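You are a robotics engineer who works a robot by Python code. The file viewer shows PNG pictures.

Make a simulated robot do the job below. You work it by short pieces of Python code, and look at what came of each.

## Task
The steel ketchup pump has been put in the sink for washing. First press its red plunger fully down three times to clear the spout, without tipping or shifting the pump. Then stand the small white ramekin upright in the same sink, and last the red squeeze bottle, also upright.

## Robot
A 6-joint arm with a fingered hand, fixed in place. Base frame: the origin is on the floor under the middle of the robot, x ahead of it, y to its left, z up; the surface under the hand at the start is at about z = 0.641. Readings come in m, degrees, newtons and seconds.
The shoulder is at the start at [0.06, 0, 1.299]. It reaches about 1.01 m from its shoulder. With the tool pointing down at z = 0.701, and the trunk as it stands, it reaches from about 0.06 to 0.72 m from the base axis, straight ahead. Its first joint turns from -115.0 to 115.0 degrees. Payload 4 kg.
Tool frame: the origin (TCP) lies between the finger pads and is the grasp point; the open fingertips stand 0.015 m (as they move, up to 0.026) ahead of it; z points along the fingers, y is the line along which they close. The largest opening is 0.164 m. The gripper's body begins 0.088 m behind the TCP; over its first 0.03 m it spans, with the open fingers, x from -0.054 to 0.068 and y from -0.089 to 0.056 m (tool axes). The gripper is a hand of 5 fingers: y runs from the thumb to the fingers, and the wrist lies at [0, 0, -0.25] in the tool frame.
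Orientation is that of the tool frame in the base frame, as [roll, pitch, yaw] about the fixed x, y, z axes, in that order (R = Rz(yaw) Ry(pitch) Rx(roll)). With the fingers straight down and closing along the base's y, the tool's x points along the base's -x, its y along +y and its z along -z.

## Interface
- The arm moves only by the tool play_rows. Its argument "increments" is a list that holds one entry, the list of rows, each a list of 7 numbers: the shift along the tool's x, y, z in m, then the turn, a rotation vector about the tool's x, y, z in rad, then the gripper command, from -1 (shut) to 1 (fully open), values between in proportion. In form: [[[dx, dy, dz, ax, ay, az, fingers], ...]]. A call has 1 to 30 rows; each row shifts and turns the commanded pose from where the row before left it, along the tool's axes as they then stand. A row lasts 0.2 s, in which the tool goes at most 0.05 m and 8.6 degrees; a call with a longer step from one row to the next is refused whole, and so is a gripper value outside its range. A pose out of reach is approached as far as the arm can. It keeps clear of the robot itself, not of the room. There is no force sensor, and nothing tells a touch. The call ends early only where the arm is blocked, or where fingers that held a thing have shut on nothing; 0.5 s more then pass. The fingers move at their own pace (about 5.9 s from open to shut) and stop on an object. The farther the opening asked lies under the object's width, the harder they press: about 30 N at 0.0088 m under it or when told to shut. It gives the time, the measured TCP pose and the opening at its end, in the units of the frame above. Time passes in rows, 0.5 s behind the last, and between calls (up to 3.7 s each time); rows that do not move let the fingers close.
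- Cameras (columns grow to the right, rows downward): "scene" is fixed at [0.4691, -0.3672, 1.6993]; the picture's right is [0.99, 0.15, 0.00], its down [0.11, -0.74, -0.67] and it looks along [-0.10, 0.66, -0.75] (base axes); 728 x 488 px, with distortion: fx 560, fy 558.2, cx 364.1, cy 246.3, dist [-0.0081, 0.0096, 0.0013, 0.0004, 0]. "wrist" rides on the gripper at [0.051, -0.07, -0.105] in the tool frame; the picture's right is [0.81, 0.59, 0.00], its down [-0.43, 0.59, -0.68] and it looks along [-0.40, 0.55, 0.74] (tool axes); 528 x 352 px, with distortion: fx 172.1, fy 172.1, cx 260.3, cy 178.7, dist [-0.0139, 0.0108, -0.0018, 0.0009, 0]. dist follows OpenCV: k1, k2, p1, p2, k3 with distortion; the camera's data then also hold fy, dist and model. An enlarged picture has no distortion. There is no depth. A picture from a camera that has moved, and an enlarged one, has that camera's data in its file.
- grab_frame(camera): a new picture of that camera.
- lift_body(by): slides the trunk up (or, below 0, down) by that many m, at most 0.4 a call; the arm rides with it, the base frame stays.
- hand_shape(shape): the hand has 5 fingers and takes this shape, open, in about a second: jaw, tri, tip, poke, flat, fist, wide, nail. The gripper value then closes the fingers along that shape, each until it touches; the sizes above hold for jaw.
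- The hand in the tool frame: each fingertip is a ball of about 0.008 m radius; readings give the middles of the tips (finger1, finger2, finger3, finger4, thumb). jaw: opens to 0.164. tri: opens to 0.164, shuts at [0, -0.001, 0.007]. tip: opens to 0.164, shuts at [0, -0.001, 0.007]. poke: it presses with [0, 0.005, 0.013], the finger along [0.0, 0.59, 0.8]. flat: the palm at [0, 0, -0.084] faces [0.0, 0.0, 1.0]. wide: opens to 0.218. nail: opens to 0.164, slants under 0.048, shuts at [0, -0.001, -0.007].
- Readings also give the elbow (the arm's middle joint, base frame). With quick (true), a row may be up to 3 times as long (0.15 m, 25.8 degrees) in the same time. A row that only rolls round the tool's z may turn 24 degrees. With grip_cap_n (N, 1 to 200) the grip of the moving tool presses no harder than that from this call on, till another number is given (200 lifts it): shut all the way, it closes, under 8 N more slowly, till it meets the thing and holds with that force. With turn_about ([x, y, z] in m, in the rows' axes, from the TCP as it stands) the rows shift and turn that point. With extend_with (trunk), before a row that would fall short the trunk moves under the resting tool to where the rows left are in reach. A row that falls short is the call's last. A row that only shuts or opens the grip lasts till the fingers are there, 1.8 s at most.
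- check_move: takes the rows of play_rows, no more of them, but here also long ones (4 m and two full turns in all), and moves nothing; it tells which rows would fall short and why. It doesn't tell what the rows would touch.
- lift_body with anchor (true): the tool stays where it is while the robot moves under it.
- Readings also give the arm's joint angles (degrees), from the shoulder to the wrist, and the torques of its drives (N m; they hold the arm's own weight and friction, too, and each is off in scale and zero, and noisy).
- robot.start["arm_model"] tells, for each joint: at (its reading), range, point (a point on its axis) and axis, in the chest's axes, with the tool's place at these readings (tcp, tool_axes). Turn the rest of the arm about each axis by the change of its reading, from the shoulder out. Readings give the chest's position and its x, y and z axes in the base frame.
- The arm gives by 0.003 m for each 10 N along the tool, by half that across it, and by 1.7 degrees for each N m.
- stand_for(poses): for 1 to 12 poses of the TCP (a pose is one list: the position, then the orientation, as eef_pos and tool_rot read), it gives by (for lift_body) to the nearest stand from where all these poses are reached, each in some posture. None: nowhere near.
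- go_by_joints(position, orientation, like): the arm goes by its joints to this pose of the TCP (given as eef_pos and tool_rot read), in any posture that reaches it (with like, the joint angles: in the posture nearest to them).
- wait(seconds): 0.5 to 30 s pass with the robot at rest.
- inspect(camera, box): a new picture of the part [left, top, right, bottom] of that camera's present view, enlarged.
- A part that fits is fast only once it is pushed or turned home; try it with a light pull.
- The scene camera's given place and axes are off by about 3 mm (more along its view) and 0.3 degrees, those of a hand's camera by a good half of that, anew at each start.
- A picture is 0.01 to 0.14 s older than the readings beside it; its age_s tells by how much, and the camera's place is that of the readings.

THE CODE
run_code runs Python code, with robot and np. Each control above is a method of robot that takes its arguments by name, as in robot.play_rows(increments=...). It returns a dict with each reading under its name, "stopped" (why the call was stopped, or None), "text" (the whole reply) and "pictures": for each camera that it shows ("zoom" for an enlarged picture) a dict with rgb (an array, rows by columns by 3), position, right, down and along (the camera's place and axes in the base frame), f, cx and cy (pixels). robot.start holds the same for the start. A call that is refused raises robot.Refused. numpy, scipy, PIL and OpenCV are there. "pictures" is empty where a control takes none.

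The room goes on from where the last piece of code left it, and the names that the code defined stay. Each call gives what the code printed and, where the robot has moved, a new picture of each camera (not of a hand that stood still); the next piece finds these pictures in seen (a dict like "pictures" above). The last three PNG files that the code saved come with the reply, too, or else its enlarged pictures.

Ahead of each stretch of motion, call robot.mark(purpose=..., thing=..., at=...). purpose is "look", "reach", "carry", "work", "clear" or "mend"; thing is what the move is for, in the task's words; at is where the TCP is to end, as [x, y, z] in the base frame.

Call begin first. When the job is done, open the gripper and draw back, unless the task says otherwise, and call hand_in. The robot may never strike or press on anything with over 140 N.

Request:
begin()

```text
The code runs in /workdir/runs/start0.
t: 0.0
eef_pos: [0.3191, 0.415, 1.2345]
tool_rot: [180.0, 0.0, -179.9]
finger_gap: 0.1642
shape: jaw
fingertips: [[0.0847, -0.0285, 0.0069], [0.0532, 0.0729, 0.0074], [-0.0532, 0.0731, 0.0073], [-0.0852, -0.0286, 0.0071], [0.0001, -0.0899, 0.0078]]
joint angles: [-57.9, 11.6, 0.0, 105.7, 0.0, 62.6, -32.1]
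joint torques: [0.13, -15.0, -0.06, -8.99, -0.09, 0.08, -0.09]
elbow: [0.1205, 0.0921, 1.6368]
trunk travel left (down, up): [-0.827, 0.163]
chest position: [-0.0012, 0.0028, 1.2985]
chest axes: [[1.0, 0.0, -0.0005], [0.0, 1.0, -0.0022], [0.0005, 0.0022, 1.0]]
at 0 s; pictures: scene, wrist
```

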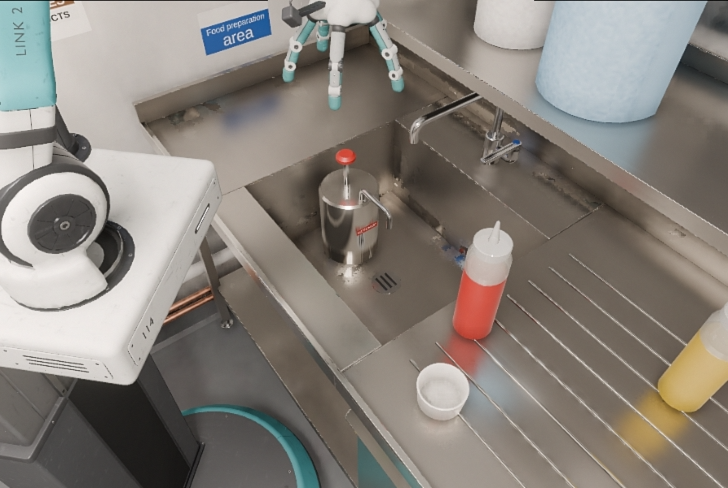

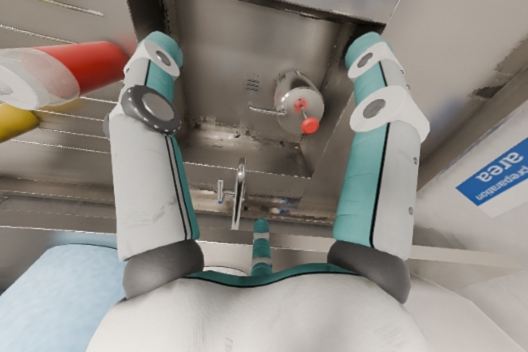

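```python
import json
from PIL import Image
s=robot.start
for k,v in s.items():
    if k not in('pictures',): print(k, v)
for c,p in s['pictures'].items():
    print(c,{k:v for k,v in p.items() if k!='rgb'})
z1=robot.inspect(camera='scene',box=[290,130,430,290])
z2=robot.inspect(camera='scene',box=[390,200,550,440])
z3=robot.inspect(camera='wrist',box=[230,55,340,150])
for i,z in enumerate([z1,z2,z3]):
    p=z['pictures']['zoom']; print({k:v for k,v in p.items() if k!='rgb'},p['rgb'].shape)
    Image.fromarray(p['rgb']).save(f'z{i}.png')
```

```text
stopped None
text t: 0.0
eef_pos: [0.3191, 0.415, 1.2345]
tool_rot: [180.0, 0.0, -179.9]
finger_gap: 0.1642
shape: jaw
fingertips: [[0.0847, -0.0285, 0.0069], [0.0532, 0.0729, 0.0074], [-0.0532, 0.0731, 0.0073], [-0.0852, -0.0286, 0.0071], [0.0001, -0.0899, 0.0078]]
joint angles: [-57.9, 11.6, 0.0, 105.7, 0.0, 62.6, -32.1]
joint torques: [0.13, -15.0, -0.06, -8.99, -0.09, 0.08, -0.09]
elbow: [0.1205, 0.0921, 1.6368]
trunk travel left (down, up): [-0.827, 0.163]
chest position: [-0.0012, 0.0028, 1.2985]
chest axes: [[1.0, 0.0, -0.0005], [0.0, 1.0, -0.0022], [0.0005, 0.0022, 1.0]]
t 0.0
eef_pos [0.3191, 0.415, 1.2345]
tool_rot [180.0, 0.0, -179.9]
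finger_gap 0.1642
shape jaw
fingertips [[0.0847, -0.0285, 0.0069], [0.0532, 0.0729, 0.0074], [-0.0532, 0.0731, 0.0073], [-0.0852, -0.0286, 0.0071], [0.0001, -0.0899, 0.0078]]
joint angles [-57.9, 11.6, 0.0, 105.7, 0.0, 62.6, -32.1]
joint torques [0.13, -15.0, -0.06, -8.99, -0.09, 0.08, -0.09]
elbow [0.1205, 0.0921, 1.6368]
trunk travel left (down, up) [-0.827, 0.163]
chest position [-0.0012, 0.0028, 1.2985]
chest axes [[1.0, 0.0, -0.0005], [0.0, 1.0, -0.0022], [0.0005, 0.0022, 1.0]]
arm_model {'at': [-57.91, 11.56, 0.0, 105.73, 0.03, 62.65, -32.1], 'range': [[-112.0, 112.0], [-18.0, 155.0], [0.0, 0.0], [2.0, 147.0], [-164.0, 164.0], [-81.0, 81.0], [-172.0, 172.0]], 'point': [[0.0594, -0.0026, -0.0996], [0.0594, -0.0028, 0.0004], [0.0706, 0.0149, 0.1041], [0.117, 0.0887, 0.3384], [0.1876, 0.2013, 0.314], [0.3174, 0.4085, 0.1884], [0.3175, 0.4088, 0.1184]], 'axis': [[0.0005, 0.0022, -1.0], [-0.8473, 0.5312, 0.0007], [0.0, 0.0, 0.0], [-0.8473, 0.5312, 0.0007], [0.4723, 0.7539, -0.4567], [-0.8471, 0.5314, 0.0013], [0.0006, 0.0033, -1.0]], 'slides': [False, False, False, False, False, False, False], 'tcp': [0.3176, 0.4094, -0.0616], 'tool_axes': [[-1.0, 0.0, -0.0006], [0.0, 1.0, 0.0033], [0.0006, 0.0033, -1.0]]}
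scene {'position': array([ 0.4691, -0.3672,  1.6993]), 'right': array([0.9883, 0.1524, 0.    ]), 'down': array([ 0.1137, -0.7373, -0.6659]), 'along': array([-0.1015,  0.6581, -0.7461]), 'f': 560.0, 'cx': 364.1, 'cy': 246.3, 'fy': 558.2, 'dist': array([-0.0081,  0.0096,  0.0013,  0.0004,  0.    ]), 'model': 'radial', 'age_s': 0.025}
wrist {'position': array([0.2689, 0.3464, 1.3399]), 'right': array([-8.088e-01,  5.880e-01,  5.000e-04]), 'down': array([0.433 , 0.5951, 0.677 ]), 'along': array([ 0.3978,  0.5479, -0.7359]), 'f': 172.1, 'cx': 260.3, 'cy': 178.7, 'fy': 172.1, 'dist': array([-0.0139,  0.0108, -0.0018,  0.0009,  0.    ]), 'model': 'radial', 'age_s': 0.029}
{'position': array([ 0.4691, -0.3672,  1.6993]), 'right': array([0.9883, 0.1524, 0.    ]), 'down': array([ 0.1137, -0.7373, -0.6659]), 'along': array([-0.1015,  0.6581, -0.7461]), 'f': 1691.6, 'cx': 376.4, 'cy': 353.0, 'age_s': 0.025} (485, 728, 3)
{'position': array([ 0.4691, -0.3672,  1.6993]), 'right': array([0.9883, 0.1524, 0.    ]), 'down': array([ 0.1137, -0.7373, -0.6659]), 'along': array([-0.1015,  0.6581, -0.7461]), 'f': 1128.6, 'cx': 150.4, 'cy': 93.8, 'age_s': 0.025} (485, 728, 3)
{'position': array([0.2689, 0.3464, 1.3399]), 'right': array([-8.088e-01,  5.880e-01,  5.000e-04]), 'down': array([0.433 , 0.5951, 0.677 ]), 'along': array([ 0.3978,  0.5479, -0.7359]), 'f': 640.5, 'cx': 172.1, 'cy': 460.7, 'age_s': 0.029} (354, 528, 3)
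at 0 s; pictures: z0.png, z1.png, z2.png
```

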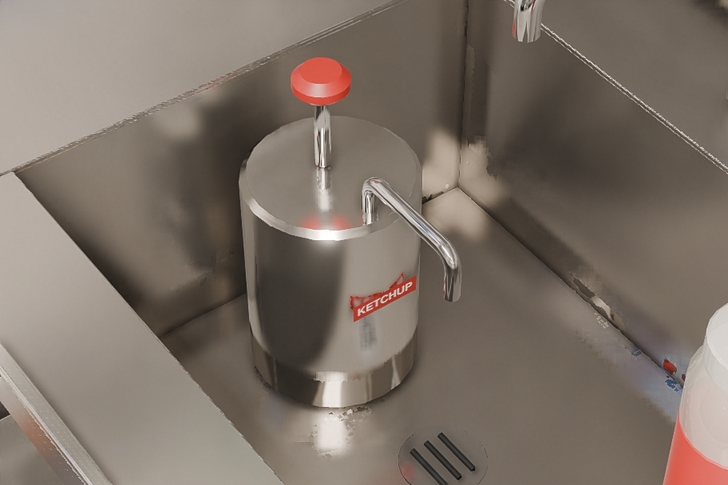

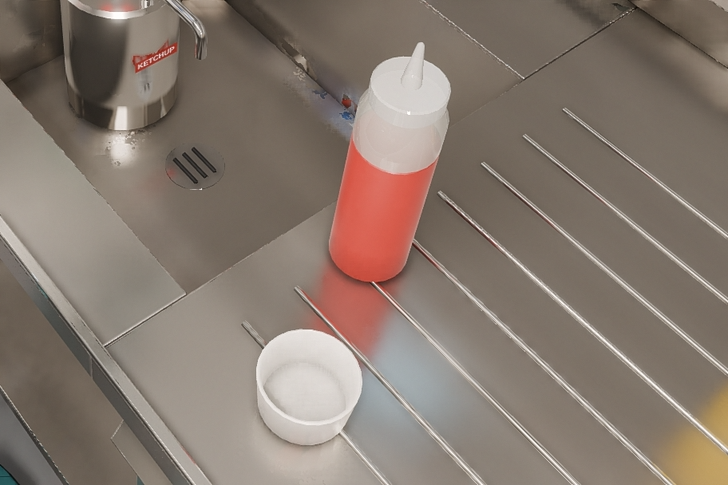

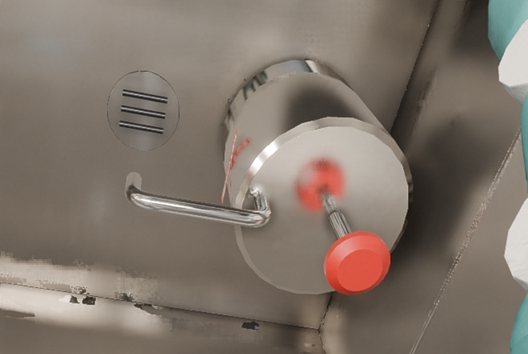

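```python
import cv2
from scipy.spatial.transform import Rotation as Rot
np.set_printoptions(precision=4,suppress=True)
def ray(p,uv):
    u,v=uv
    if 'dist' in p and p['dist'] is not None:
        K=np.array([[p['f'],0,p['cx']],[0,p.get('fy',p['f']),p['cy']],[0,0,1.]])
        x,y=cv2.undistortPoints(np.array([[[u,v]]],float),K,np.array(p['dist'],float))[0,0]
    else:
        x=(u-p['cx'])/p['f'];y=(v-p['cy'])/p['f']
    d=x*np.array(p['right'])+y*np.array(p['down'])+np.array(p['along'])
    return np.array(p['position'],float),d/np.linalg.norm(d)
def proj(p,X):
    X=np.atleast_2d(X)-np.array(p['position'])
    c=np.stack([X@p['right'],X@p['down'],X@p['along']],1)
    if 'dist' in p and p['dist'] is not None:
        K=np.array([[p['f'],0,p['cx']],[0,p.get('fy',p['f']),p['cy']],[0,0,1.]])
        return cv2.projectPoints(c,np.zeros(3),np.zeros(3),K,np.array(p['dist'],float))[0][:,0]
    return np.stack([p['cx']+p['f']*c[:,0]/c[:,2],p['cy']+p['f']*c[:,1]/c[:,2]],1)
def tri(*obs):
    A=np.zeros((3,3));b=np.zeros(3);rs=[]
    for p,uv in obs:
        o,d=ray(p,uv);M=np.eye(3)-np.outer(d,d);A+=M;b+=M@o;rs.append((o,M))
    X=np.linalg.solve(A,b)
    return X,[round(float(np.linalg.norm(M@(X-o))),4) for o,M in rs]
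def onz(p,uv,z):
    o,d=ray(p,uv);return o+d*(z-o[2])/d[2]
def zoom(cam,box,name):
    p=robot.inspect(camera=cam,box=box)['pictures']['zoom']
    Image.fromarray(p['rgb']).save(name);return p
A,B,C=[z['pictures']['zoom'] for z in (z1,z2,z3)]
S0=s['pictures']['scene'];W0=s['pictures']['wrist']
print('knob top',tri((A,(321,71)),(C,(360,267))))
print('stem base',tri((A,(323,165)),(C,(328,200))))
print('drain',tri((A,(443,458)),(C,(143,111))))
print('sink far bottom corner',tri((A,(459,186)),(C,(320,331))))
print('spout tip',tri((A,(453,298)),(C,(134,178))))
D=zoom('wrist',[0,20,150,130],'a.png')
E=zoom('wrist',[170,0,400,240],'b.png')
F=zoom('scene',[200,70,620,390],'c.png')
```

```text
knob top (array([0.2815, 0.5889, 0.9173]), [0.0007, 0.0007])
stem base (array([0.2827, 0.567 , 0.8444]), [0.0018, 0.0018])
drain (array([0.3948, 0.4717, 0.6318]), [0.0011, 0.0011])
sink far bottom corner (array([0.3687, 0.8119, 0.6152]), [0.003, 0.003])
spout tip (array([0.3965, 0.4722, 0.8175]), [0.0011, 0.0011])
at 0 s; pictures: a.png, b.png, c.png
```

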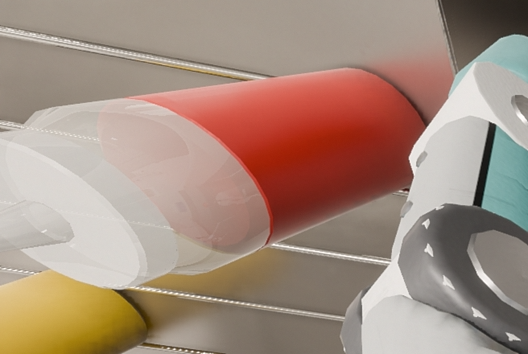

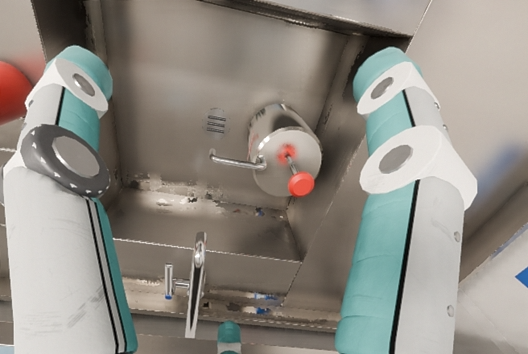

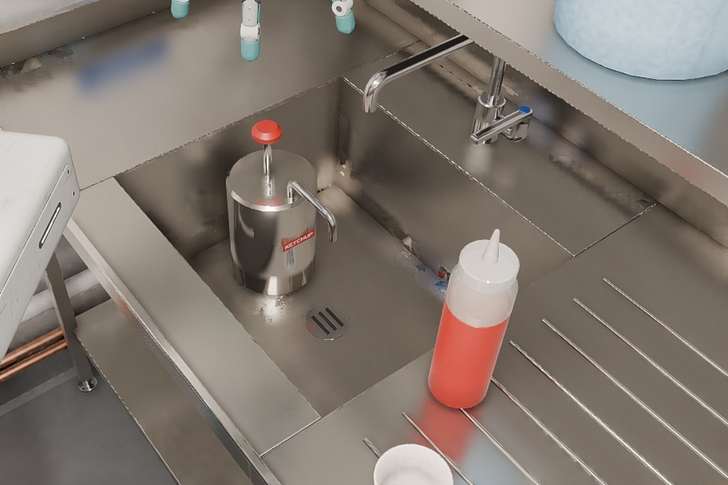

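```python
print('rim far-left',tri((F,(344,77)),(E,(301,261))))
print('rim near-left',tri((F,(115,177)),(E,(411,37))))
print('tap tip',tri((F,(369,110)),(E,(201,234))))
print('drain on .641',onz(A,(443,458),.641),onz(C,(143,111),.641))
print('corner on .641',onz(A,(459,186),.641),onz(C,(320,331),.641))
for z in (0.85,0.88,0.9,0.92):
    print(z,[onz(F,uv,z) for uv in [(115,177),(344,77),(574,256),(321,417)]], onz(E,(301,261),z),onz(E,(411,37),z))
G=zoom('scene',[310,140,390,220],'a.png')
H=zoom('wrist',[275,85,335,140],'b.png')
I=zoom('scene',[402,350,482,430],'c.png')
```

```text
rim far-left (array([0.3723, 0.8064, 0.8612]), [0.0011, 0.0011])
rim near-left (array([0.0682, 0.5034, 0.8664]), [0.0012, 0.0012])
tap tip (array([0.4319, 0.5042, 1.0312]), [0.0017, 0.0017])
drain on .641 [0.3945 0.4638 0.641 ] [0.3942 0.4705 0.641 ]
corner on .641 [0.3688 0.7813 0.641 ] [0.3677 0.7973 0.641 ]
0.85 [array([0.0617, 0.5201, 0.85  ]), array([0.3704, 0.8207, 0.85  ]), array([0.727 , 0.4611, 0.85  ]), array([0.4195, 0.1565, 0.85  ])] [0.3755 0.8184 0.85  ] [0.0599 0.5089 0.85  ]
0.88 [array([0.0761, 0.4888, 0.88  ]), array([0.3738, 0.7787, 0.88  ]), array([0.7179, 0.4319, 0.88  ]), array([0.4213, 0.138 , 0.88  ])] [0.369  0.7895 0.88  ] [0.0727 0.499  0.88  ]
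0.9 [array([0.0857, 0.4679, 0.9   ]), array([0.3762, 0.7507, 0.9   ]), array([0.7118, 0.4124, 0.9   ]), array([0.4224, 0.1257, 0.9   ])] [0.3647 0.7702 0.9   ] [0.0812 0.4923 0.9   ]
0.92 [array([0.0953, 0.447 , 0.92  ]), array([0.3785, 0.7228, 0.92  ]), array([0.7057, 0.3929, 0.92  ]), array([0.4236, 0.1134, 0.92  ])] [0.3603 0.7509 0.92  ] [0.0898 0.4857 0.92  ]
at 0 s; pictures: a.png, b.png, c.png
```

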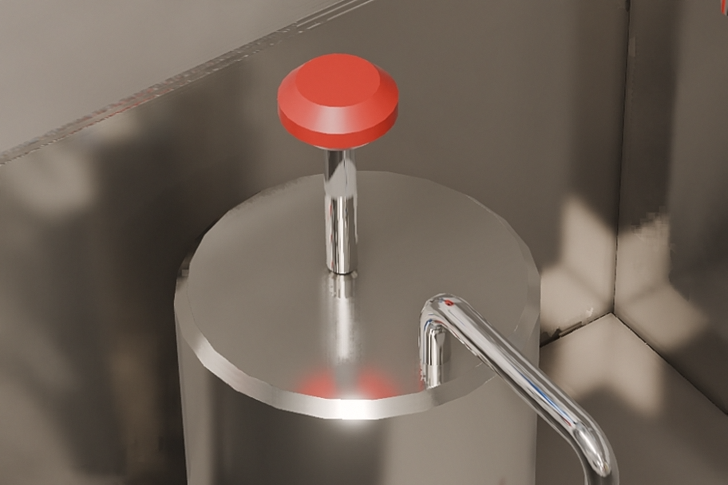

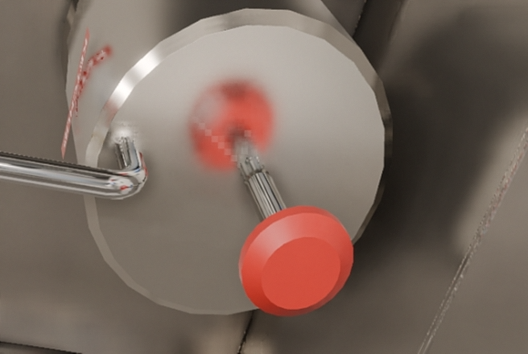

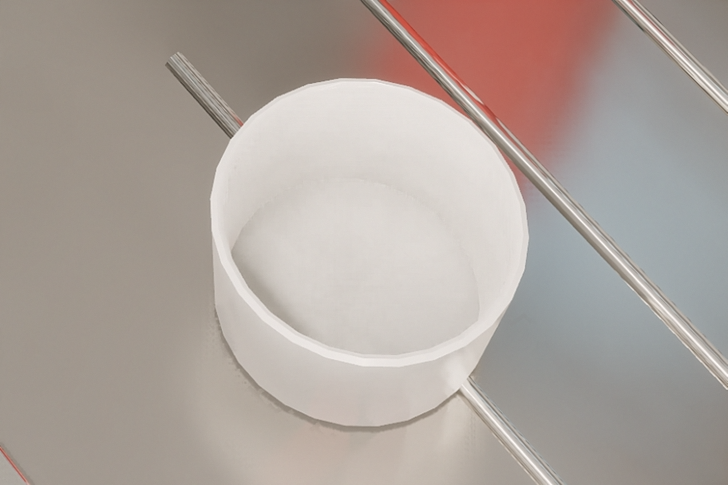

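```python
from scipy.optimize import least_squares
print('knob top',tri((G,(339,80)),(H,(303,274))))
print('stem base',tri((G,(342,267)),(H,(255,176))))
print('lid c',tri((G,(358,284)),(H,(239,168))))
def circ_on_z(p,pts,z):
    P=np.array([onz(p,uv,z)[:2] for uv in pts])
    r=least_squares(lambda q:np.linalg.norm(P-q[:2],axis=1)-q[2],[*P.mean(0),.04])
    return r.x,np.abs(r.fun).max()
rim=[(211,208),(228,146),(275,98),(344,78),(415,90),(478,129),(518,188),(528,238),(514,290),(470,343),(400,365),(327,358),(262,318),(222,262)]
bot=[(216,315),(236,360),(263,389),(297,411),(335,424),(375,427),(413,420),(445,403)]
for z in(0.86,0.864): print('ram bot',z,circ_on_z(I,bot,z))
for z in(0.895,0.9,0.905,0.91,0.915): print('ram rim',z,circ_on_z(I,rim,z))
J=zoom('scene',[425,212,545,346],'a.png')
K=zoom('scene',[360,0,728,260],'b.png')
L=zoom('wrist',[0,130,528,352],'c.png')
```

```text
knob top (array([0.2816, 0.5928, 0.9148]), [0.0014, 0.0014])
stem base (array([0.282 , 0.584 , 0.8312]), [0.001, 0.001])
lid c (array([0.2876, 0.5786, 0.8276]), [0.0004, 0.0004])
ram bot 0.86 (array([0.5267, 0.0654, 0.0376]), np.float64(0.00011230557178853323))
ram bot 0.864 (array([0.5264, 0.0634, 0.0374]), np.float64(0.00011177033734714042))
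ram rim 0.895 (array([0.527 , 0.0691, 0.041 ]), np.float64(0.0003641726284514396))
ram rim 0.9 (array([0.5266, 0.0664, 0.0407]), np.float64(0.0003619087180583222))
ram rim 0.905 (array([0.5262, 0.0637, 0.0405]), np.float64(0.00035964480774087343))
ram rim 0.91 (array([0.5259, 0.061 , 0.0402]), np.float64(0.0003573808973347664))
ram rim 0.915 (array([0.5255, 0.0583, 0.04  ]), np.float64(0.00035511698701389677))
at 0 s; pictures: a.png, b.png, c.png
```

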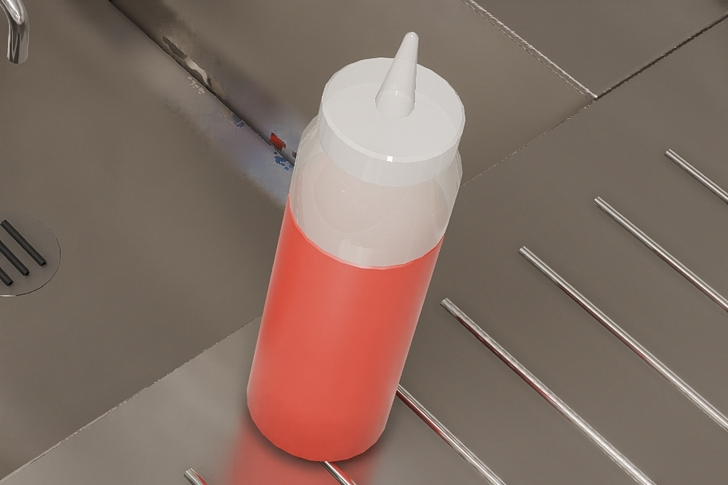

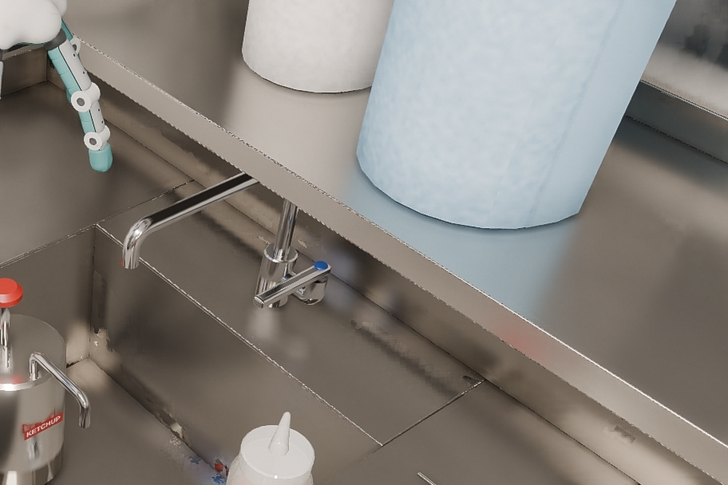

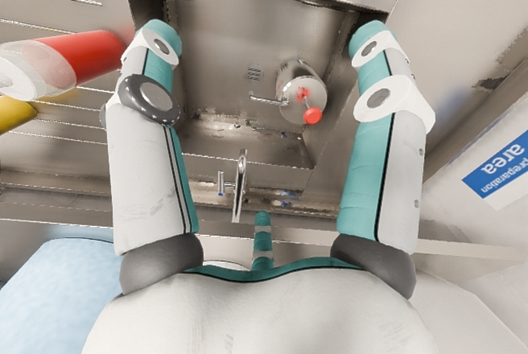

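```python
bb=[(247,400),(256,427),(280,450),(305,459),(330,461),(355,456),(375,442),(386,424)]
print('bottle bot',circ_on_z(J,bb,.864),circ_on_z(J,bb,.868))
cap=[(321,104),(331,79),(353,62),(385,57),(430,69),(455,92),(465,120),(457,144),(430,159),(391,161),(355,150),(330,129)]
for z in(1.04,1.05,1.06,1.07,1.08): print('cap',z,circ_on_z(J,cap,z), onz(J,(412,35),z+.04))
lev=[(288,198),(296,226),(320,250),(350,265),(385,268),(420,258),(443,238)]
for z in(.99,1.0,1.01): print('lev',z,circ_on_z(J,lev,z))
capb=[(320,140),(335,164),(360,179),(393,186),(425,182),(448,169)]
for z in(1.03,1.04,1.05): print('capb',z,circ_on_z(J,capb,z))
# wrist view of the bottle
levw=[(130,98),(175,113),(215,140),(250,178),(268,213),(270,244)]
for z in(.99,1.0,1.01): print('levw',z,circ_on_z(D,levw,z))
capw=[(12,143),(55,160),(100,195),(130,235),(140,268),(128,287),(85,284),(45,265)]
for z in(1.04,1.05,1.06,1.07): print('capw',z,circ_on_z(D,capw,z))
def plane(p,a,b):
    o,d1=ray(p,a);_,d2=ray(p,b);n=np.cross(d1,d2);n/=np.linalg.norm(n);return n,n@o
n1,c1=plane(K,(80,38),(728,442)); n2,c2=plane(L,(0,219),(500,258))
d=np.cross(n1,n2);d/=np.linalg.norm(d);print('shelf dir',d)
cen=np.array([.396,.478,0]);U=np.array([.703,-.711,0]);V=np.array([.711,.703,0])
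X=np.linalg.solve(np.array([n1,n2,U]),[c1,c2,U@cen]);print('shelf',X,(X-cen)@V)
print('tap bend',tri((K,(140,228)),(L,(243,160))))
print('tap lever end',tri((K,(260,301)),(L,(220,172))),tri((K,(321,266)),(L,(221,194))))
```

```text
bottle bot (array([0.5732, 0.2175, 0.0346]), np.float64(0.0005325428425792117)) (array([0.5727, 0.2147, 0.0344]), np.float64(0.0005299926551880288))
cap 1.04 (array([0.5806, 0.2547, 0.0313]), np.float64(0.0007147111573411469)) [0.5818 0.2613 1.08  ]
cap 1.05 (array([0.5789, 0.2452, 0.0308]), np.float64(0.000703870702990262)) [0.58   0.2511 1.09  ]
cap 1.06 (array([0.5772, 0.2358, 0.0304]), np.float64(0.0006930302485431902)) [0.5782 0.241  1.1   ]
cap 1.07 (array([0.5755, 0.2264, 0.0299]), np.float64(0.0006821897941799923)) [0.5764 0.2308 1.11  ]
cap 1.08 (array([0.5739, 0.2169, 0.0294]), np.float64(0.0006713493398241704)) [0.5745 0.2207 1.12  ]
lev 0.99 (array([0.5777, 0.2402, 0.036 ]), np.float64(0.0004413756017111192))
lev 1.0 (array([0.5762, 0.2316, 0.0355]), np.float64(0.0004351529089423531))
lev 1.01 (array([0.5747, 0.223 , 0.035 ]), np.float64(0.00042893021610850013))
capb 1.03 (array([0.5799, 0.2492, 0.031 ]), np.float64(0.00042774127335652376))
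capb 1.04 (array([0.5783, 0.24  , 0.0305]), np.float64(0.00042135039832261537))
capb 1.05 (array([0.5766, 0.2308, 0.0301]), np.float64(0.00041495952313493414))
levw 0.99 (array([0.6172, 0.1893, 0.0407]), np.float64(0.0004794577294906163))
levw 1.0 (array([0.6073, 0.1938, 0.0395]), np.float64(0.0004657550218295642))
levw 1.01 (array([0.5973, 0.1983, 0.0384]), np.float64(0.0004520523140759472))
capw 1.04 (array([0.6391, 0.1768, 0.0351]), np.float64(0.0012809711077029912))
capw 1.05 (array([0.6267, 0.1825, 0.034 ]), np.float64(0.0012382578332511898))
capw 1.06 (array([0.6144, 0.1881, 0.0328]), np.float64(0.0011955445587056718))
capw 1.07 (array([0.602 , 0.1938, 0.0316]), np.float64(0.0011528312835529797))
shelf dir [-0.7213  0.6925  0.0142]
shelf [0.4468 0.5282 1.2142] 0.07141128350988199
tap bend (array([0.4343, 0.5089, 1.069 ]), [0.0054, 0.0054])
tap lever end (array([0.577 , 0.562 , 0.9571]), [0.0028, 0.0028]) (array([0.6453, 0.6348, 0.9584]), [0.003, 0.003])
at 0 s; pictures: none, as the robot has not moved
```

```python
M1=zoom('wrist',[185,195,345,290],'a.png')
M2=zoom('wrist',[400,210,528,300],'b.png')
M3=zoom('wrist',[0,190,130,280],'c.png')
```

```text
at 0 s; pictures: a.png, b.png, c.png
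```

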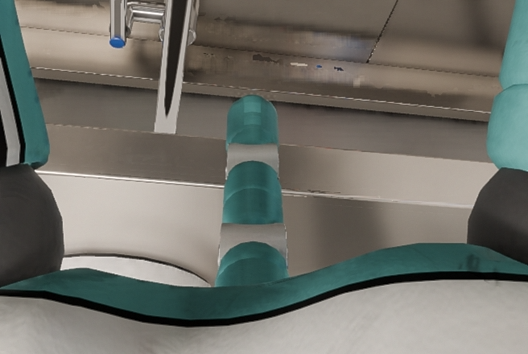

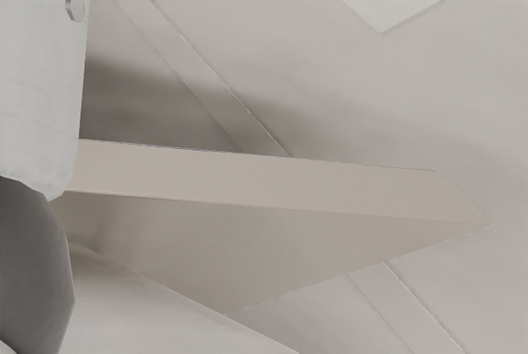

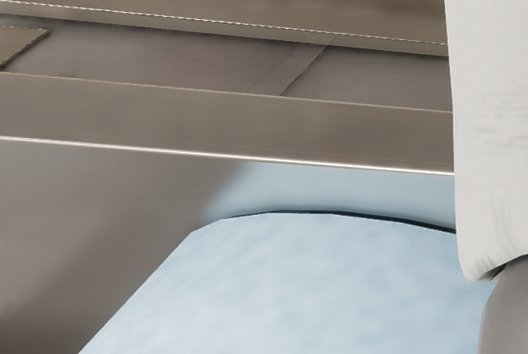

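```python
def plane2(pa,a,pb,b):
    o,d1=ray(pa,a);_,d2=ray(pb,b);n=np.cross(d1,d2);n/=np.linalg.norm(n);return n,n@o
for nm,(sa,sb,wa,wb) in dict(top=((80,38),(728,442),(0,138),(480,222)),low=((90,72),(728,470),(0,73),(434,171))).items():
    n1,c1=plane(K,sa,sb);n2,c2=plane2(M3,wa,M2,wb)
    d=np.cross(n1,n2);d/=np.linalg.norm(d)
    X=np.linalg.solve(np.array([n1,n2,U]),[c1,c2,U@cen]);print(nm,d,X,(X-cen)@V)
def uv(P): P=np.array(P,float);return np.array([(P-cen)@U,(P-cen)@V])
def fromuv(u,v,z): return cen+u*U+v*V+np.array([0,0,z])
for nm,P in dict(knob=[.282,.589,.9],pump=[.288,.579,.8],ram=[.526,.064,.9],bot=[.574,.208,1],tap=[.432,.504,1],spout=[.3965,.472,.8],start=[.319,.415,1],nl=[.067,.508,0],fl=[.372,.806,0],fr=[.724,.45,0],nr=[.42,.15,0],sh=[.06,0,0]).items(): print(nm,uv(P))
print(robot.stand_for(poses=[[.282,.589,.86,180,0,180],[.526,.064,.88,180,0,180],[*fromuv(.02,-.11,.66),180,0,180],[.574,.208,1.08,180,0,180],[*fromuv(.14,-.08,.85),180,0,180]])['text'])
```

```text
top [-0.7259  0.6875  0.0195] [0.4456 0.527  1.2155] 0.06969450980122047
low [-0.7744  0.6292  0.067 ] [0.4391 0.5206 1.1965] 0.06063698205349268
knob [-0.1591 -0.003 ]
pump [-0.1477 -0.0058]
ram [ 0.3857 -0.1986]
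bot [ 0.3171 -0.0633]
tap [0.0068 0.0439]
spout [ 0.0046 -0.0039]
start [-0.0093 -0.099 ]
nl [-0.2526 -0.2128]
fl [-0.2501  0.2135]
fr [0.2505 0.2135]
nr [ 0.2501 -0.2135]
sh [ 0.1036 -0.5749]
by: -0.1
at 0 s; pictures: scene, wrist
```

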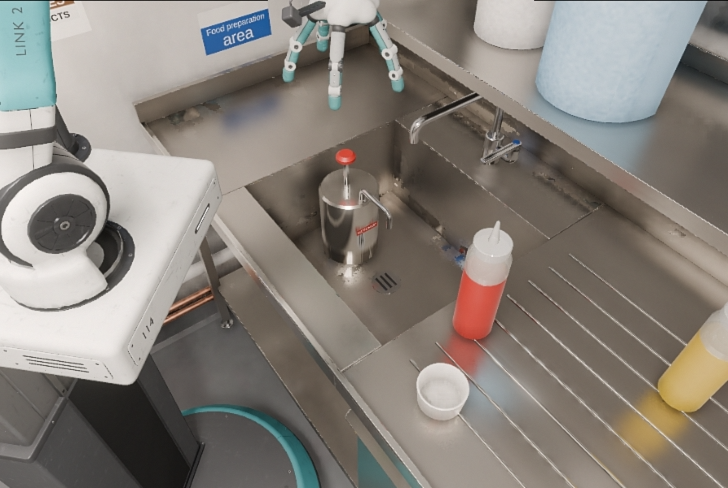

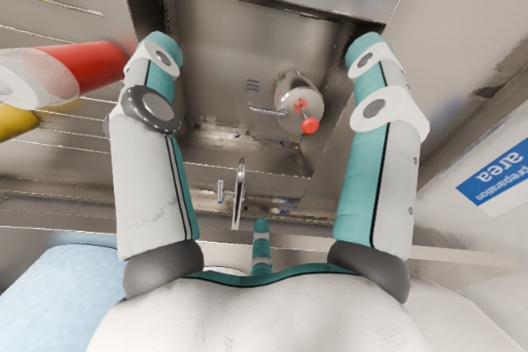

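```python
from scipy.spatial.transform import Slerp
from scipy.interpolate import CubicSpline, PchipInterpolator
def vz(p,px):
    o,d=ray(p,px);return np.array([(o-cen)@V,o[2]]),np.array([d@V,d[2]])
for a,b in [((400,238),(280,189)),((200,113),(468,208)),((400,266),(180,135))]:
    o1,d1=vz(K,a);o2,d2=vz(M1,b);t=np.linalg.solve(np.array([d1,-d2]).T,o2-o1);print('shelf v,z',o1+t[0]*d1)
def RR(e): return Rot.from_euler('xyz',e,degrees=True)
cmd={'p':np.array(s['eef_pos']),'R':RR(s['tool_rot']),'g':1.0}
def rows_from(poses):
    p,R=cmd['p'],cmd['R'];rows=[]
    for q,Q,g in poses:
        rows.append([*map(float,R.inv().apply(q-p)),*map(float,(R.inv()*Q).as_rotvec()),float(g)]);p,R=q,Q
    return rows
def show(r):
    for k in('t','stopped','eef_pos','tool_rot','finger_gap','fingertips','joint angles','joint torques','elbow','chest position'): print(' ',k,r.get(k))
def play(poses,**kw):
    r=robot.play_rows(increments=[rows_from(poses)],**kw)
    cmd['p'],cmd['R'],cmd['g']=poses[-1]
    show(r);print('  meas-cmd',np.array(r['eef_pos'])-cmd['p'],np.degrees((RR(r['tool_rot'])*cmd['R'].inv()).as_rotvec()))
    return r
def bez(P,n,R1=None,g1=None,rfrac=1.0,gfrac=1.0):
    P=np.array([cmd['p'],*P],float);from math import comb
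    t=np.linspace(0,1,400);m=len(P)-1
    Cv=sum(comb(m,i)*(t**i*(1-t)**(m-i))[:,None]*P[i] for i in range(m+1))
    L_=np.r_[0,np.cumsum(np.linalg.norm(np.diff(Cv,axis=0),axis=1))]
    R1=cmd['R'] if R1 is None else R1;g1=cmd['g'] if g1 is None else g1
    sl=Slerp([0,1],Rot.concatenate([cmd['R'],R1]));out=[]
    e=lambda x:(1-np.cos(np.pi*min(x,1)))/2
    for k in range(1,n+1):
        q=np.array([np.interp(e(k/n)*L_[-1],L_,Cv[:,j]) for j in range(3)])
        out.append((q,sl(e(k/n/rfrac)),cmd['g']+(g1-cmd['g'])*min(1,k/n/gfrac)))
    return out
Rdown=Rot.from_euler('z',75,degrees=True)*RR([180,0,180])
Rpress=Rdown*Rot.from_euler('x',20,degrees=True)
print(Rpress.as_matrix(),'finger dir',Rpress.apply([0,.59,.8]))
knob=np.array([.282,.589,.917])
above=knob+[0,0,.008+.035]-Rpress.apply([0,0,.007])
print('wrist',uv(above+Rpress.apply([0,0,-.25])),above+Rpress.apply([0,0,-.25]))
path=bez([fromuv(-.08,-.10,1.13),above+[0,0,.07]],14,Rpress)if False else bez([fromuv(-.08,-.10,1.13),above+[0,0,.07],above],16,Rpress)
print(robot.check_move(increments=[rows_from(path)])['text'])
robot.mark(purpose='reach',thing='red plunger of the ketchup pump',at=[float(x) for x in above])
r=robot.hand_shape(shape='poke');show(r)
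zoom('scene',[260,0,430,120],'a.png');
```

```text
shelf v,z [0.0767 1.2113]
shelf v,z [0.0649 1.2194]
shelf v,z [0.0854 1.1818]
[[-0.2588 -0.9077  0.3304]
 [-0.9659  0.2432 -0.0885]
 [-0.     -0.342  -0.9397]] finger dir [-0.2712  0.0727 -0.9535]
wrist [-0.2349 -0.0474] [0.1971 0.6117 1.2015]
every row is in reach
fingertips at the last pose, as now bent (base frame): [[0.285, 0.499, 0.971], [0.201, 0.554, 0.936], [0.229, 0.657, 0.936], [0.329, 0.663, 0.971], [0.363, 0.565, 0.992]]
  t 1.6
  stopped None
  eef_pos [0.3188, 0.4152, 1.2347]
  tool_rot [180.0, 0.0, -179.9]
  finger_gap 0.0
  fingertips [[0.024, -0.0081, -0.0295], [0.0144, 0.021, -0.0304], [-0.0149, 0.0209, -0.0299], [-0.0243, -0.0077, -0.0302], [-0.0005, 0.0009, 0.0058]]
  joint angles [-57.9, 11.6, 0.0, 105.7, 0.0, 62.7, -32.1]
  joint torques [0.1, -15.12, -0.11, -9.1, -0.08, 0.03, -0.06]
  elbow [0.1205, 0.0921, 1.6368]
  chest position [-0.0012, 0.0028, 1.2985]
at 2 s; pictures: scene, wrist, a.png
```

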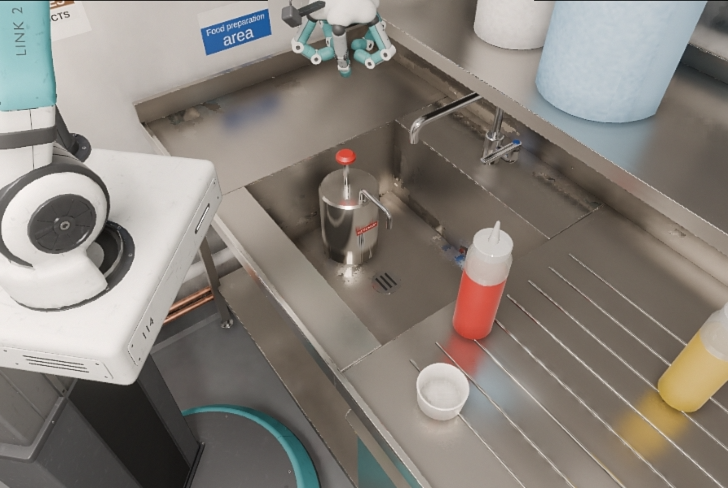

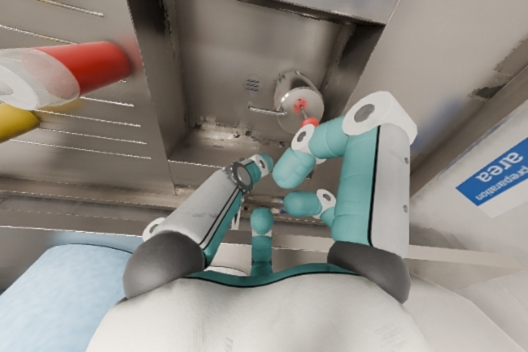

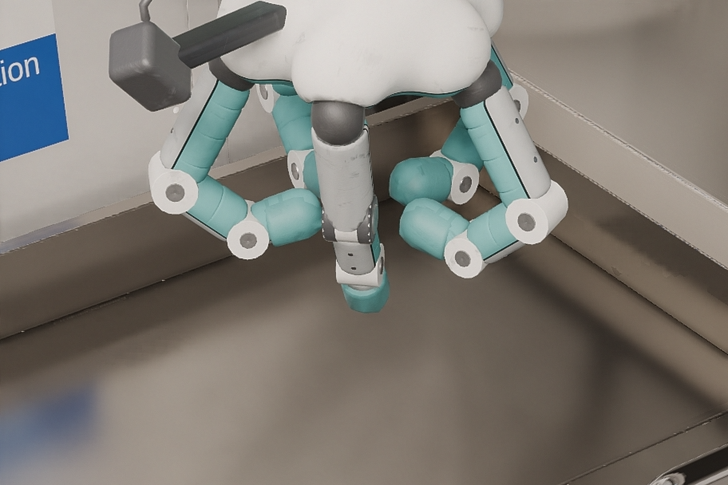

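```python
W1=seen['wrist']
W1z=zoom('wrist',[130,0,400,200],'w1.png')
r=play(path)
P1=zoom('scene',[295,105,395,215],'a.png')
P2=zoom('wrist',[200,90,340,220],'b.png')
```

```text
t 5.9
  stopped None
  eef_pos [0.2791, 0.5872, 0.9698]
  tool_rot [-160.0, 0.1, -105.3]
  finger_gap 0.0
  fingertips [[0.0269, -0.0074, -0.0318], [0.0159, 0.0221, -0.0317], [-0.0161, 0.0217, -0.0316], [-0.025, -0.008, -0.0322], [-0.0005, 0.0001, 0.0059]]
  joint angles [-77.4, 55.1, 0.0, 80.7, -27.2, 48.2, -68.3]
  joint torques [0.03, -25.18, -0.26, -7.12, -0.38, 0.22, -0.12]
  elbow [0.1282, 0.3023, 1.4694]
  chest position [-0.0003, 0.0044, 1.2986]
  meas-cmd [-0.0006 -0.0024  0.0032] [ 0.0965 -0.0261 -0.3   ]
at 6 s; pictures: scene, wrist, w1.png, a.png, b.png
```

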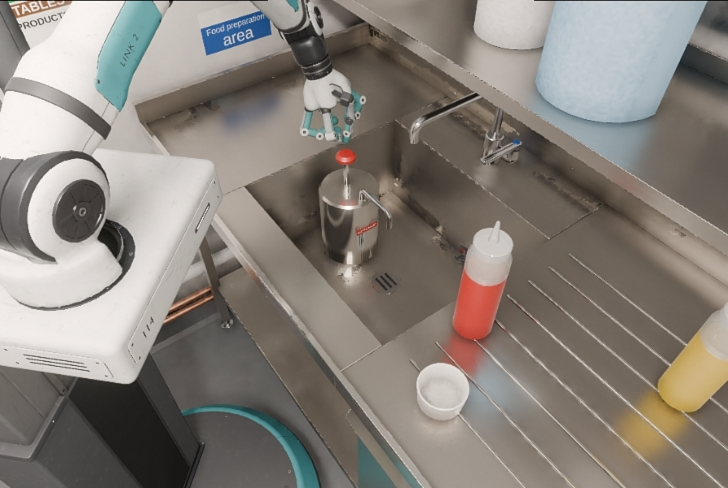

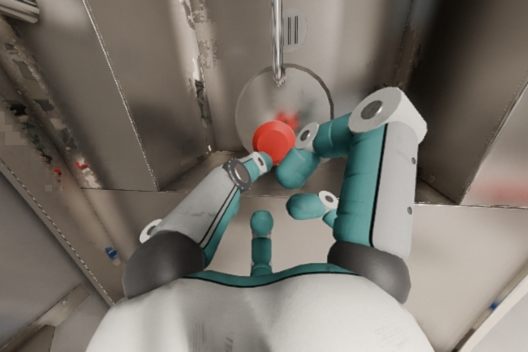

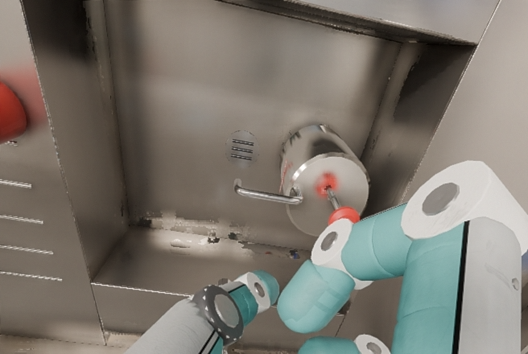

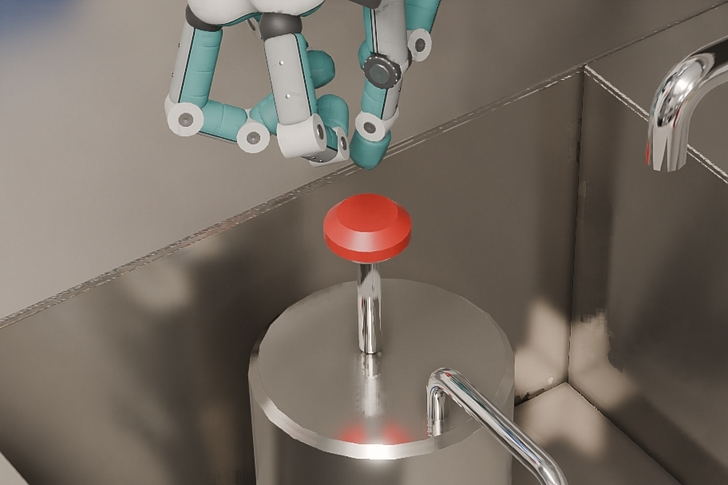

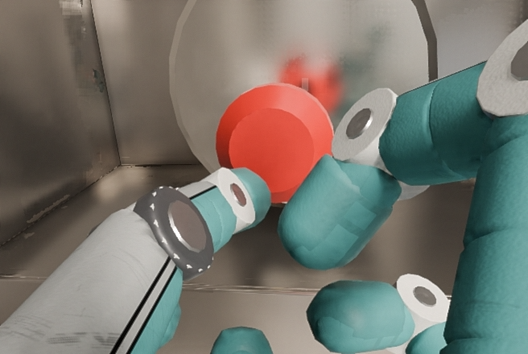

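```python
print(tri((P1,(367,213)),(P2,(272,151))))
print(tri((H,(303,274)),(P2,(272,151))))
print(tri((G,(339,80)),(H,(303,274)),(P2,(272,151))))
def tip(r,i=4): return np.array(r['eef_pos'])+RR(r['tool_rot']).apply(r['fingertips'][i])
print('tip',tip(r),proj(P1,tip(r)),proj(P2,tip(r)))
print(P2['position'],np.array(r['eef_pos'])+RR(r['tool_rot']).apply([.051,-.07,-.105]))
print(r['text'])
g=robot.grab_frame(camera='wrist');print(g['text'])
W2=g['pictures']['wrist']
Q=zoom('wrist',[255,0,325,60],'a.png')
```

```text
(array([0.2815, 0.5819, 0.9227]), [0.0004, 0.0004])
(array([0.2824, 0.5753, 0.9457]), [0.0006, 0.0006])
(array([0.2819, 0.5841, 0.9234]), [0.0017, 0.0039, 0.0025])
tip [0.2811 0.5872 0.9642] [[365.0349 138.8079]] [[240.542  201.4225]]
[0.2947 0.5322 1.0906] [0.2944 0.5299 1.0923]
t: 5.9
eef_pos: [0.2791, 0.5872, 0.9698]
tool_rot: [-160.0, 0.1, -105.3]
finger_gap: 0.0
shape: poke
fingertips: [[0.0269, -0.0074, -0.0318], [0.0159, 0.0221, -0.0317], [-0.0161, 0.0217, -0.0316], [-0.025, -0.008, -0.0322], [-0.0005, 0.0001, 0.0059]]
joint angles: [-77.4, 55.1, 0.0, 80.7, -27.2, 48.2, -68.3]
joint torques: [0.03, -25.18, -0.26, -7.12, -0.38, 0.22, -0.12]
elbow: [0.1282, 0.3023, 1.4694]
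joints allow a turn about the tool's z of: [240.0, -100.0]
trunk travel left (down, up): [-0.827, 0.163]
chest position: [-0.0003, 0.0044, 1.2986]
chest axes: [[1.0, 0.0, -0.0003], [0.0, 1.0, -0.0033], [0.0003, 0.0033, 1.0]]
taken
at 6 s; pictures: a.png
```

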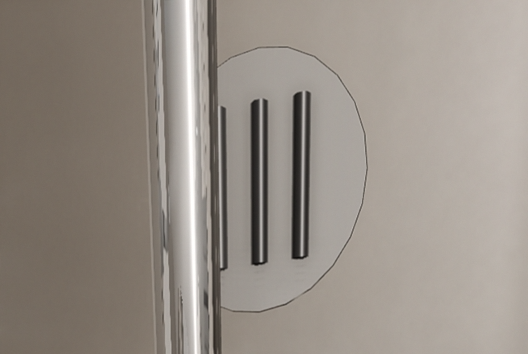

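```python
from scipy import ndimage as ndi
knob=np.array([.2815,.5805,.928])
def knob_state(name='k.png'):
    p=zoom('scene',[300,130,400,270],name)
    im=p['rgb'].astype(int);m=(im[...,0]>140)&(im[...,0]-im[...,1]>95)&(im[...,0]-im[...,2]>95)
    m=ndi.binary_opening(m,iterations=1);lab,n=ndi.label(m);best=None
    for i in range(1,n+1):
        ys,xs=np.nonzero(lab==i)
        if len(ys)>400 and (best is None or ys.mean()<best[0].mean()): best=(ys,xs)
    ys,xs=best;xc=(xs.min()+xs.max())/2;yb=np.mean([ys[xs==x].max() for x in range(int(xc)-5,int(xc)+6)])
    o,d=ray(p,(xc,yb));t=(knob[1]-.02-o[1])/d[1]
    return (o+t*d),p
k0,K0=knob_state('k0.png');print(k0)
def at_depth(dp): return knob+[0,0,.008-dp]-Rpress.apply([-.0005,0,.006])
robot.mark(purpose='work',thing='red plunger of the ketchup pump',at=[float(x) for x in at_depth(.03)])
r=play([(at_depth(-.021)+[0,.004,0],Rpress,1)]+[(at_depth(d),Rpress,1) for d in(-.011,-.003,.004,.011,.018,.025,.03)])
k1,K1=knob_state('k1.png');print(k1-k0,tip(r))
```

```text
[0.2853 0.5605 0.9105]
  t 8.0
  stopped None
  eef_pos [0.2786, 0.5796, 0.9187]
  tool_rot [-159.9, 0.2, -105.3]
  finger_gap 0.0
  fingertips [[0.0269, -0.0074, -0.0318], [0.0159, 0.0221, -0.0317], [-0.0161, 0.0217, -0.0316], [-0.025, -0.008, -0.0322], [-0.0001, -0.0005, 0.0069]]
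  joint angles [-77.2, 60.2, 0.0, 80.2, -29.6, 44.2, -65.2]
  joint torques [-0.64, -20.01, 0.04, -5.08, 0.22, -0.34, -0.15]
  elbow [0.1319, 0.3161, 1.4396]
  chest position [-0.0001, 0.0034, 1.2994]
  meas-cmd [-0.0008 -0.0009  0.0071] [ 0.1669 -0.1488 -0.3002]
[-0.    -0.    -0.027] [0.2814 0.579  0.9124]
at 8 s; pictures: scene, wrist, k0.png, k1.png
```

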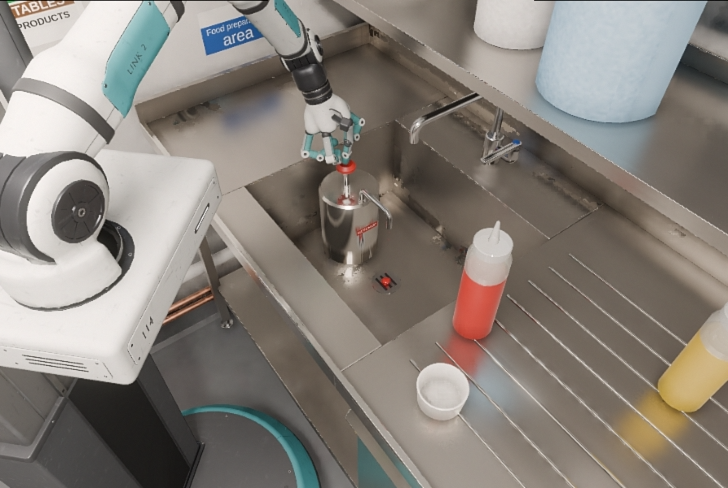

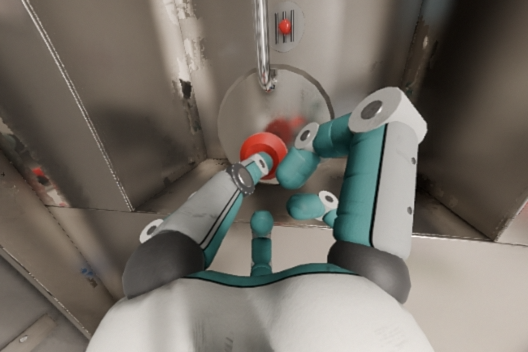

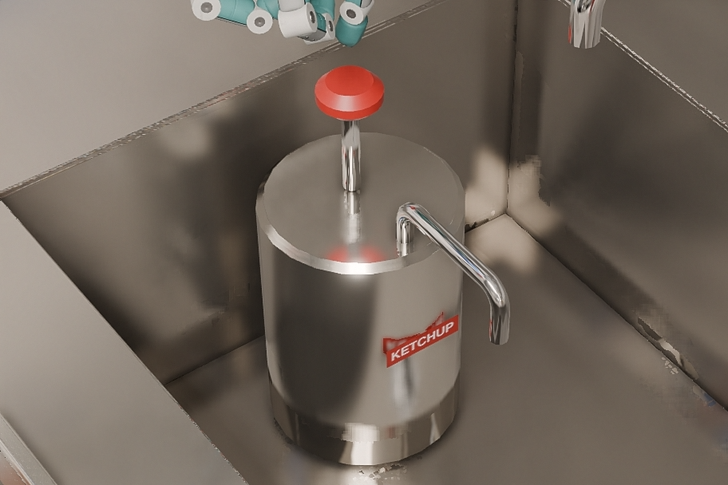

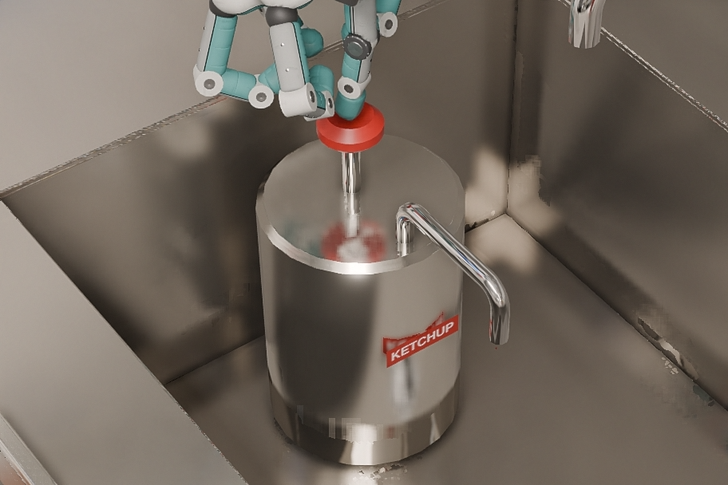

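```python
dp=.03;prev=k1
robot.mark(purpose='work',thing='red plunger of the ketchup pump',at=[float(x) for x in at_depth(.04)])
for i in range(5):
    dp+=.007
    r=play([(at_depth(dp-.003),Rpress,1),(at_depth(dp),Rpress,1)])
    k,Kp=knob_state('k1.png');print('cmd',dp,'knob',k-k0,tip(r))
    if prev[2]-k[2]<.0045 or r['stopped']: break
    prev=k
```

```text
t 9.0
  stopped None
  eef_pos [0.2793, 0.5788, 0.9114]
  tool_rot [-159.8, 0.1, -105.3]
  finger_gap 0.0
  fingertips [[0.0269, -0.0074, -0.0318], [0.0159, 0.0221, -0.0317], [-0.0161, 0.0217, -0.0316], [-0.025, -0.008, -0.0322], [0.0003, 0.0003, 0.0062]]
  joint angles [-77.2, 61.3, 0.0, 79.5, -29.7, 44.0, -65.0]
  joint torques [-0.92, -19.61, -0.05, -5.98, 0.25, -0.89, -0.09]
  elbow [0.1333, 0.3206, 1.4338]
  chest position [-0.0002, 0.0029, 1.2994]
  meas-cmd [-0.0001 -0.0017  0.0068] [ 0.0443 -0.2192 -0.3002]
cmd 0.037 knob [ 0.0001  0.     -0.034 ] [0.281  0.578  0.9055]
  t 10.0
  stopped None
  eef_pos [0.2787, 0.5791, 0.9032]
  tool_rot [-159.8, 0.2, -105.3]
  finger_gap 0.0
  fingertips [[0.0269, -0.0074, -0.0318], [0.0159, 0.0221, -0.0317], [-0.0161, 0.0217, -0.0316], [-0.025, -0.008, -0.0322], [0.0003, -0.0013, 0.0076]]
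  joint angles [-77.3, 61.9, 0.0, 79.2, -30.0, 43.6, -64.5]
  joint torques [-1.26, -18.69, -0.13, -4.34, 0.38, -0.86, -0.06]
  elbow [0.1295, 0.321, 1.4324]
  chest position [-0.0002, 0.0031, 1.2994]
  meas-cmd [-0.0007 -0.0014  0.0056] [ 0.1408 -0.2453 -0.3003]
cmd 0.044 knob [-0.      0.     -0.0399] [0.2823 0.5778 0.8965]
  t 11.3
  stopped None
  eef_pos [0.2772, 0.5801, 0.9051]
  tool_rot [-159.4, 0.2, -105.3]
  finger_gap 0.0
  fingertips [[0.0269, -0.0074, -0.0318], [0.0159, 0.0221, -0.0317], [-0.0161, 0.0217, -0.0316], [-0.025, -0.008, -0.0322], [-0.0002, -0.0004, 0.0066]]
  joint angles [-77.5, 62.4, 0.0, 78.6, -30.4, 43.9, -64.1]
  joint torques [-2.34, -7.68, -0.01, -1.35, 1.34, -2.36, -0.05]
  elbow [0.1324, 0.3248, 1.4305]
  chest position [-0.0007, -0.0003, 1.2989]
  meas-cmd [-0.0022 -0.0004  0.0145] [ 0.0362 -0.6314 -0.301 ]
cmd 0.051 knob [-0.      0.     -0.0399] [0.2799 0.5796 0.8991]
at 11 s; pictures: scene, wrist, k1.png
```

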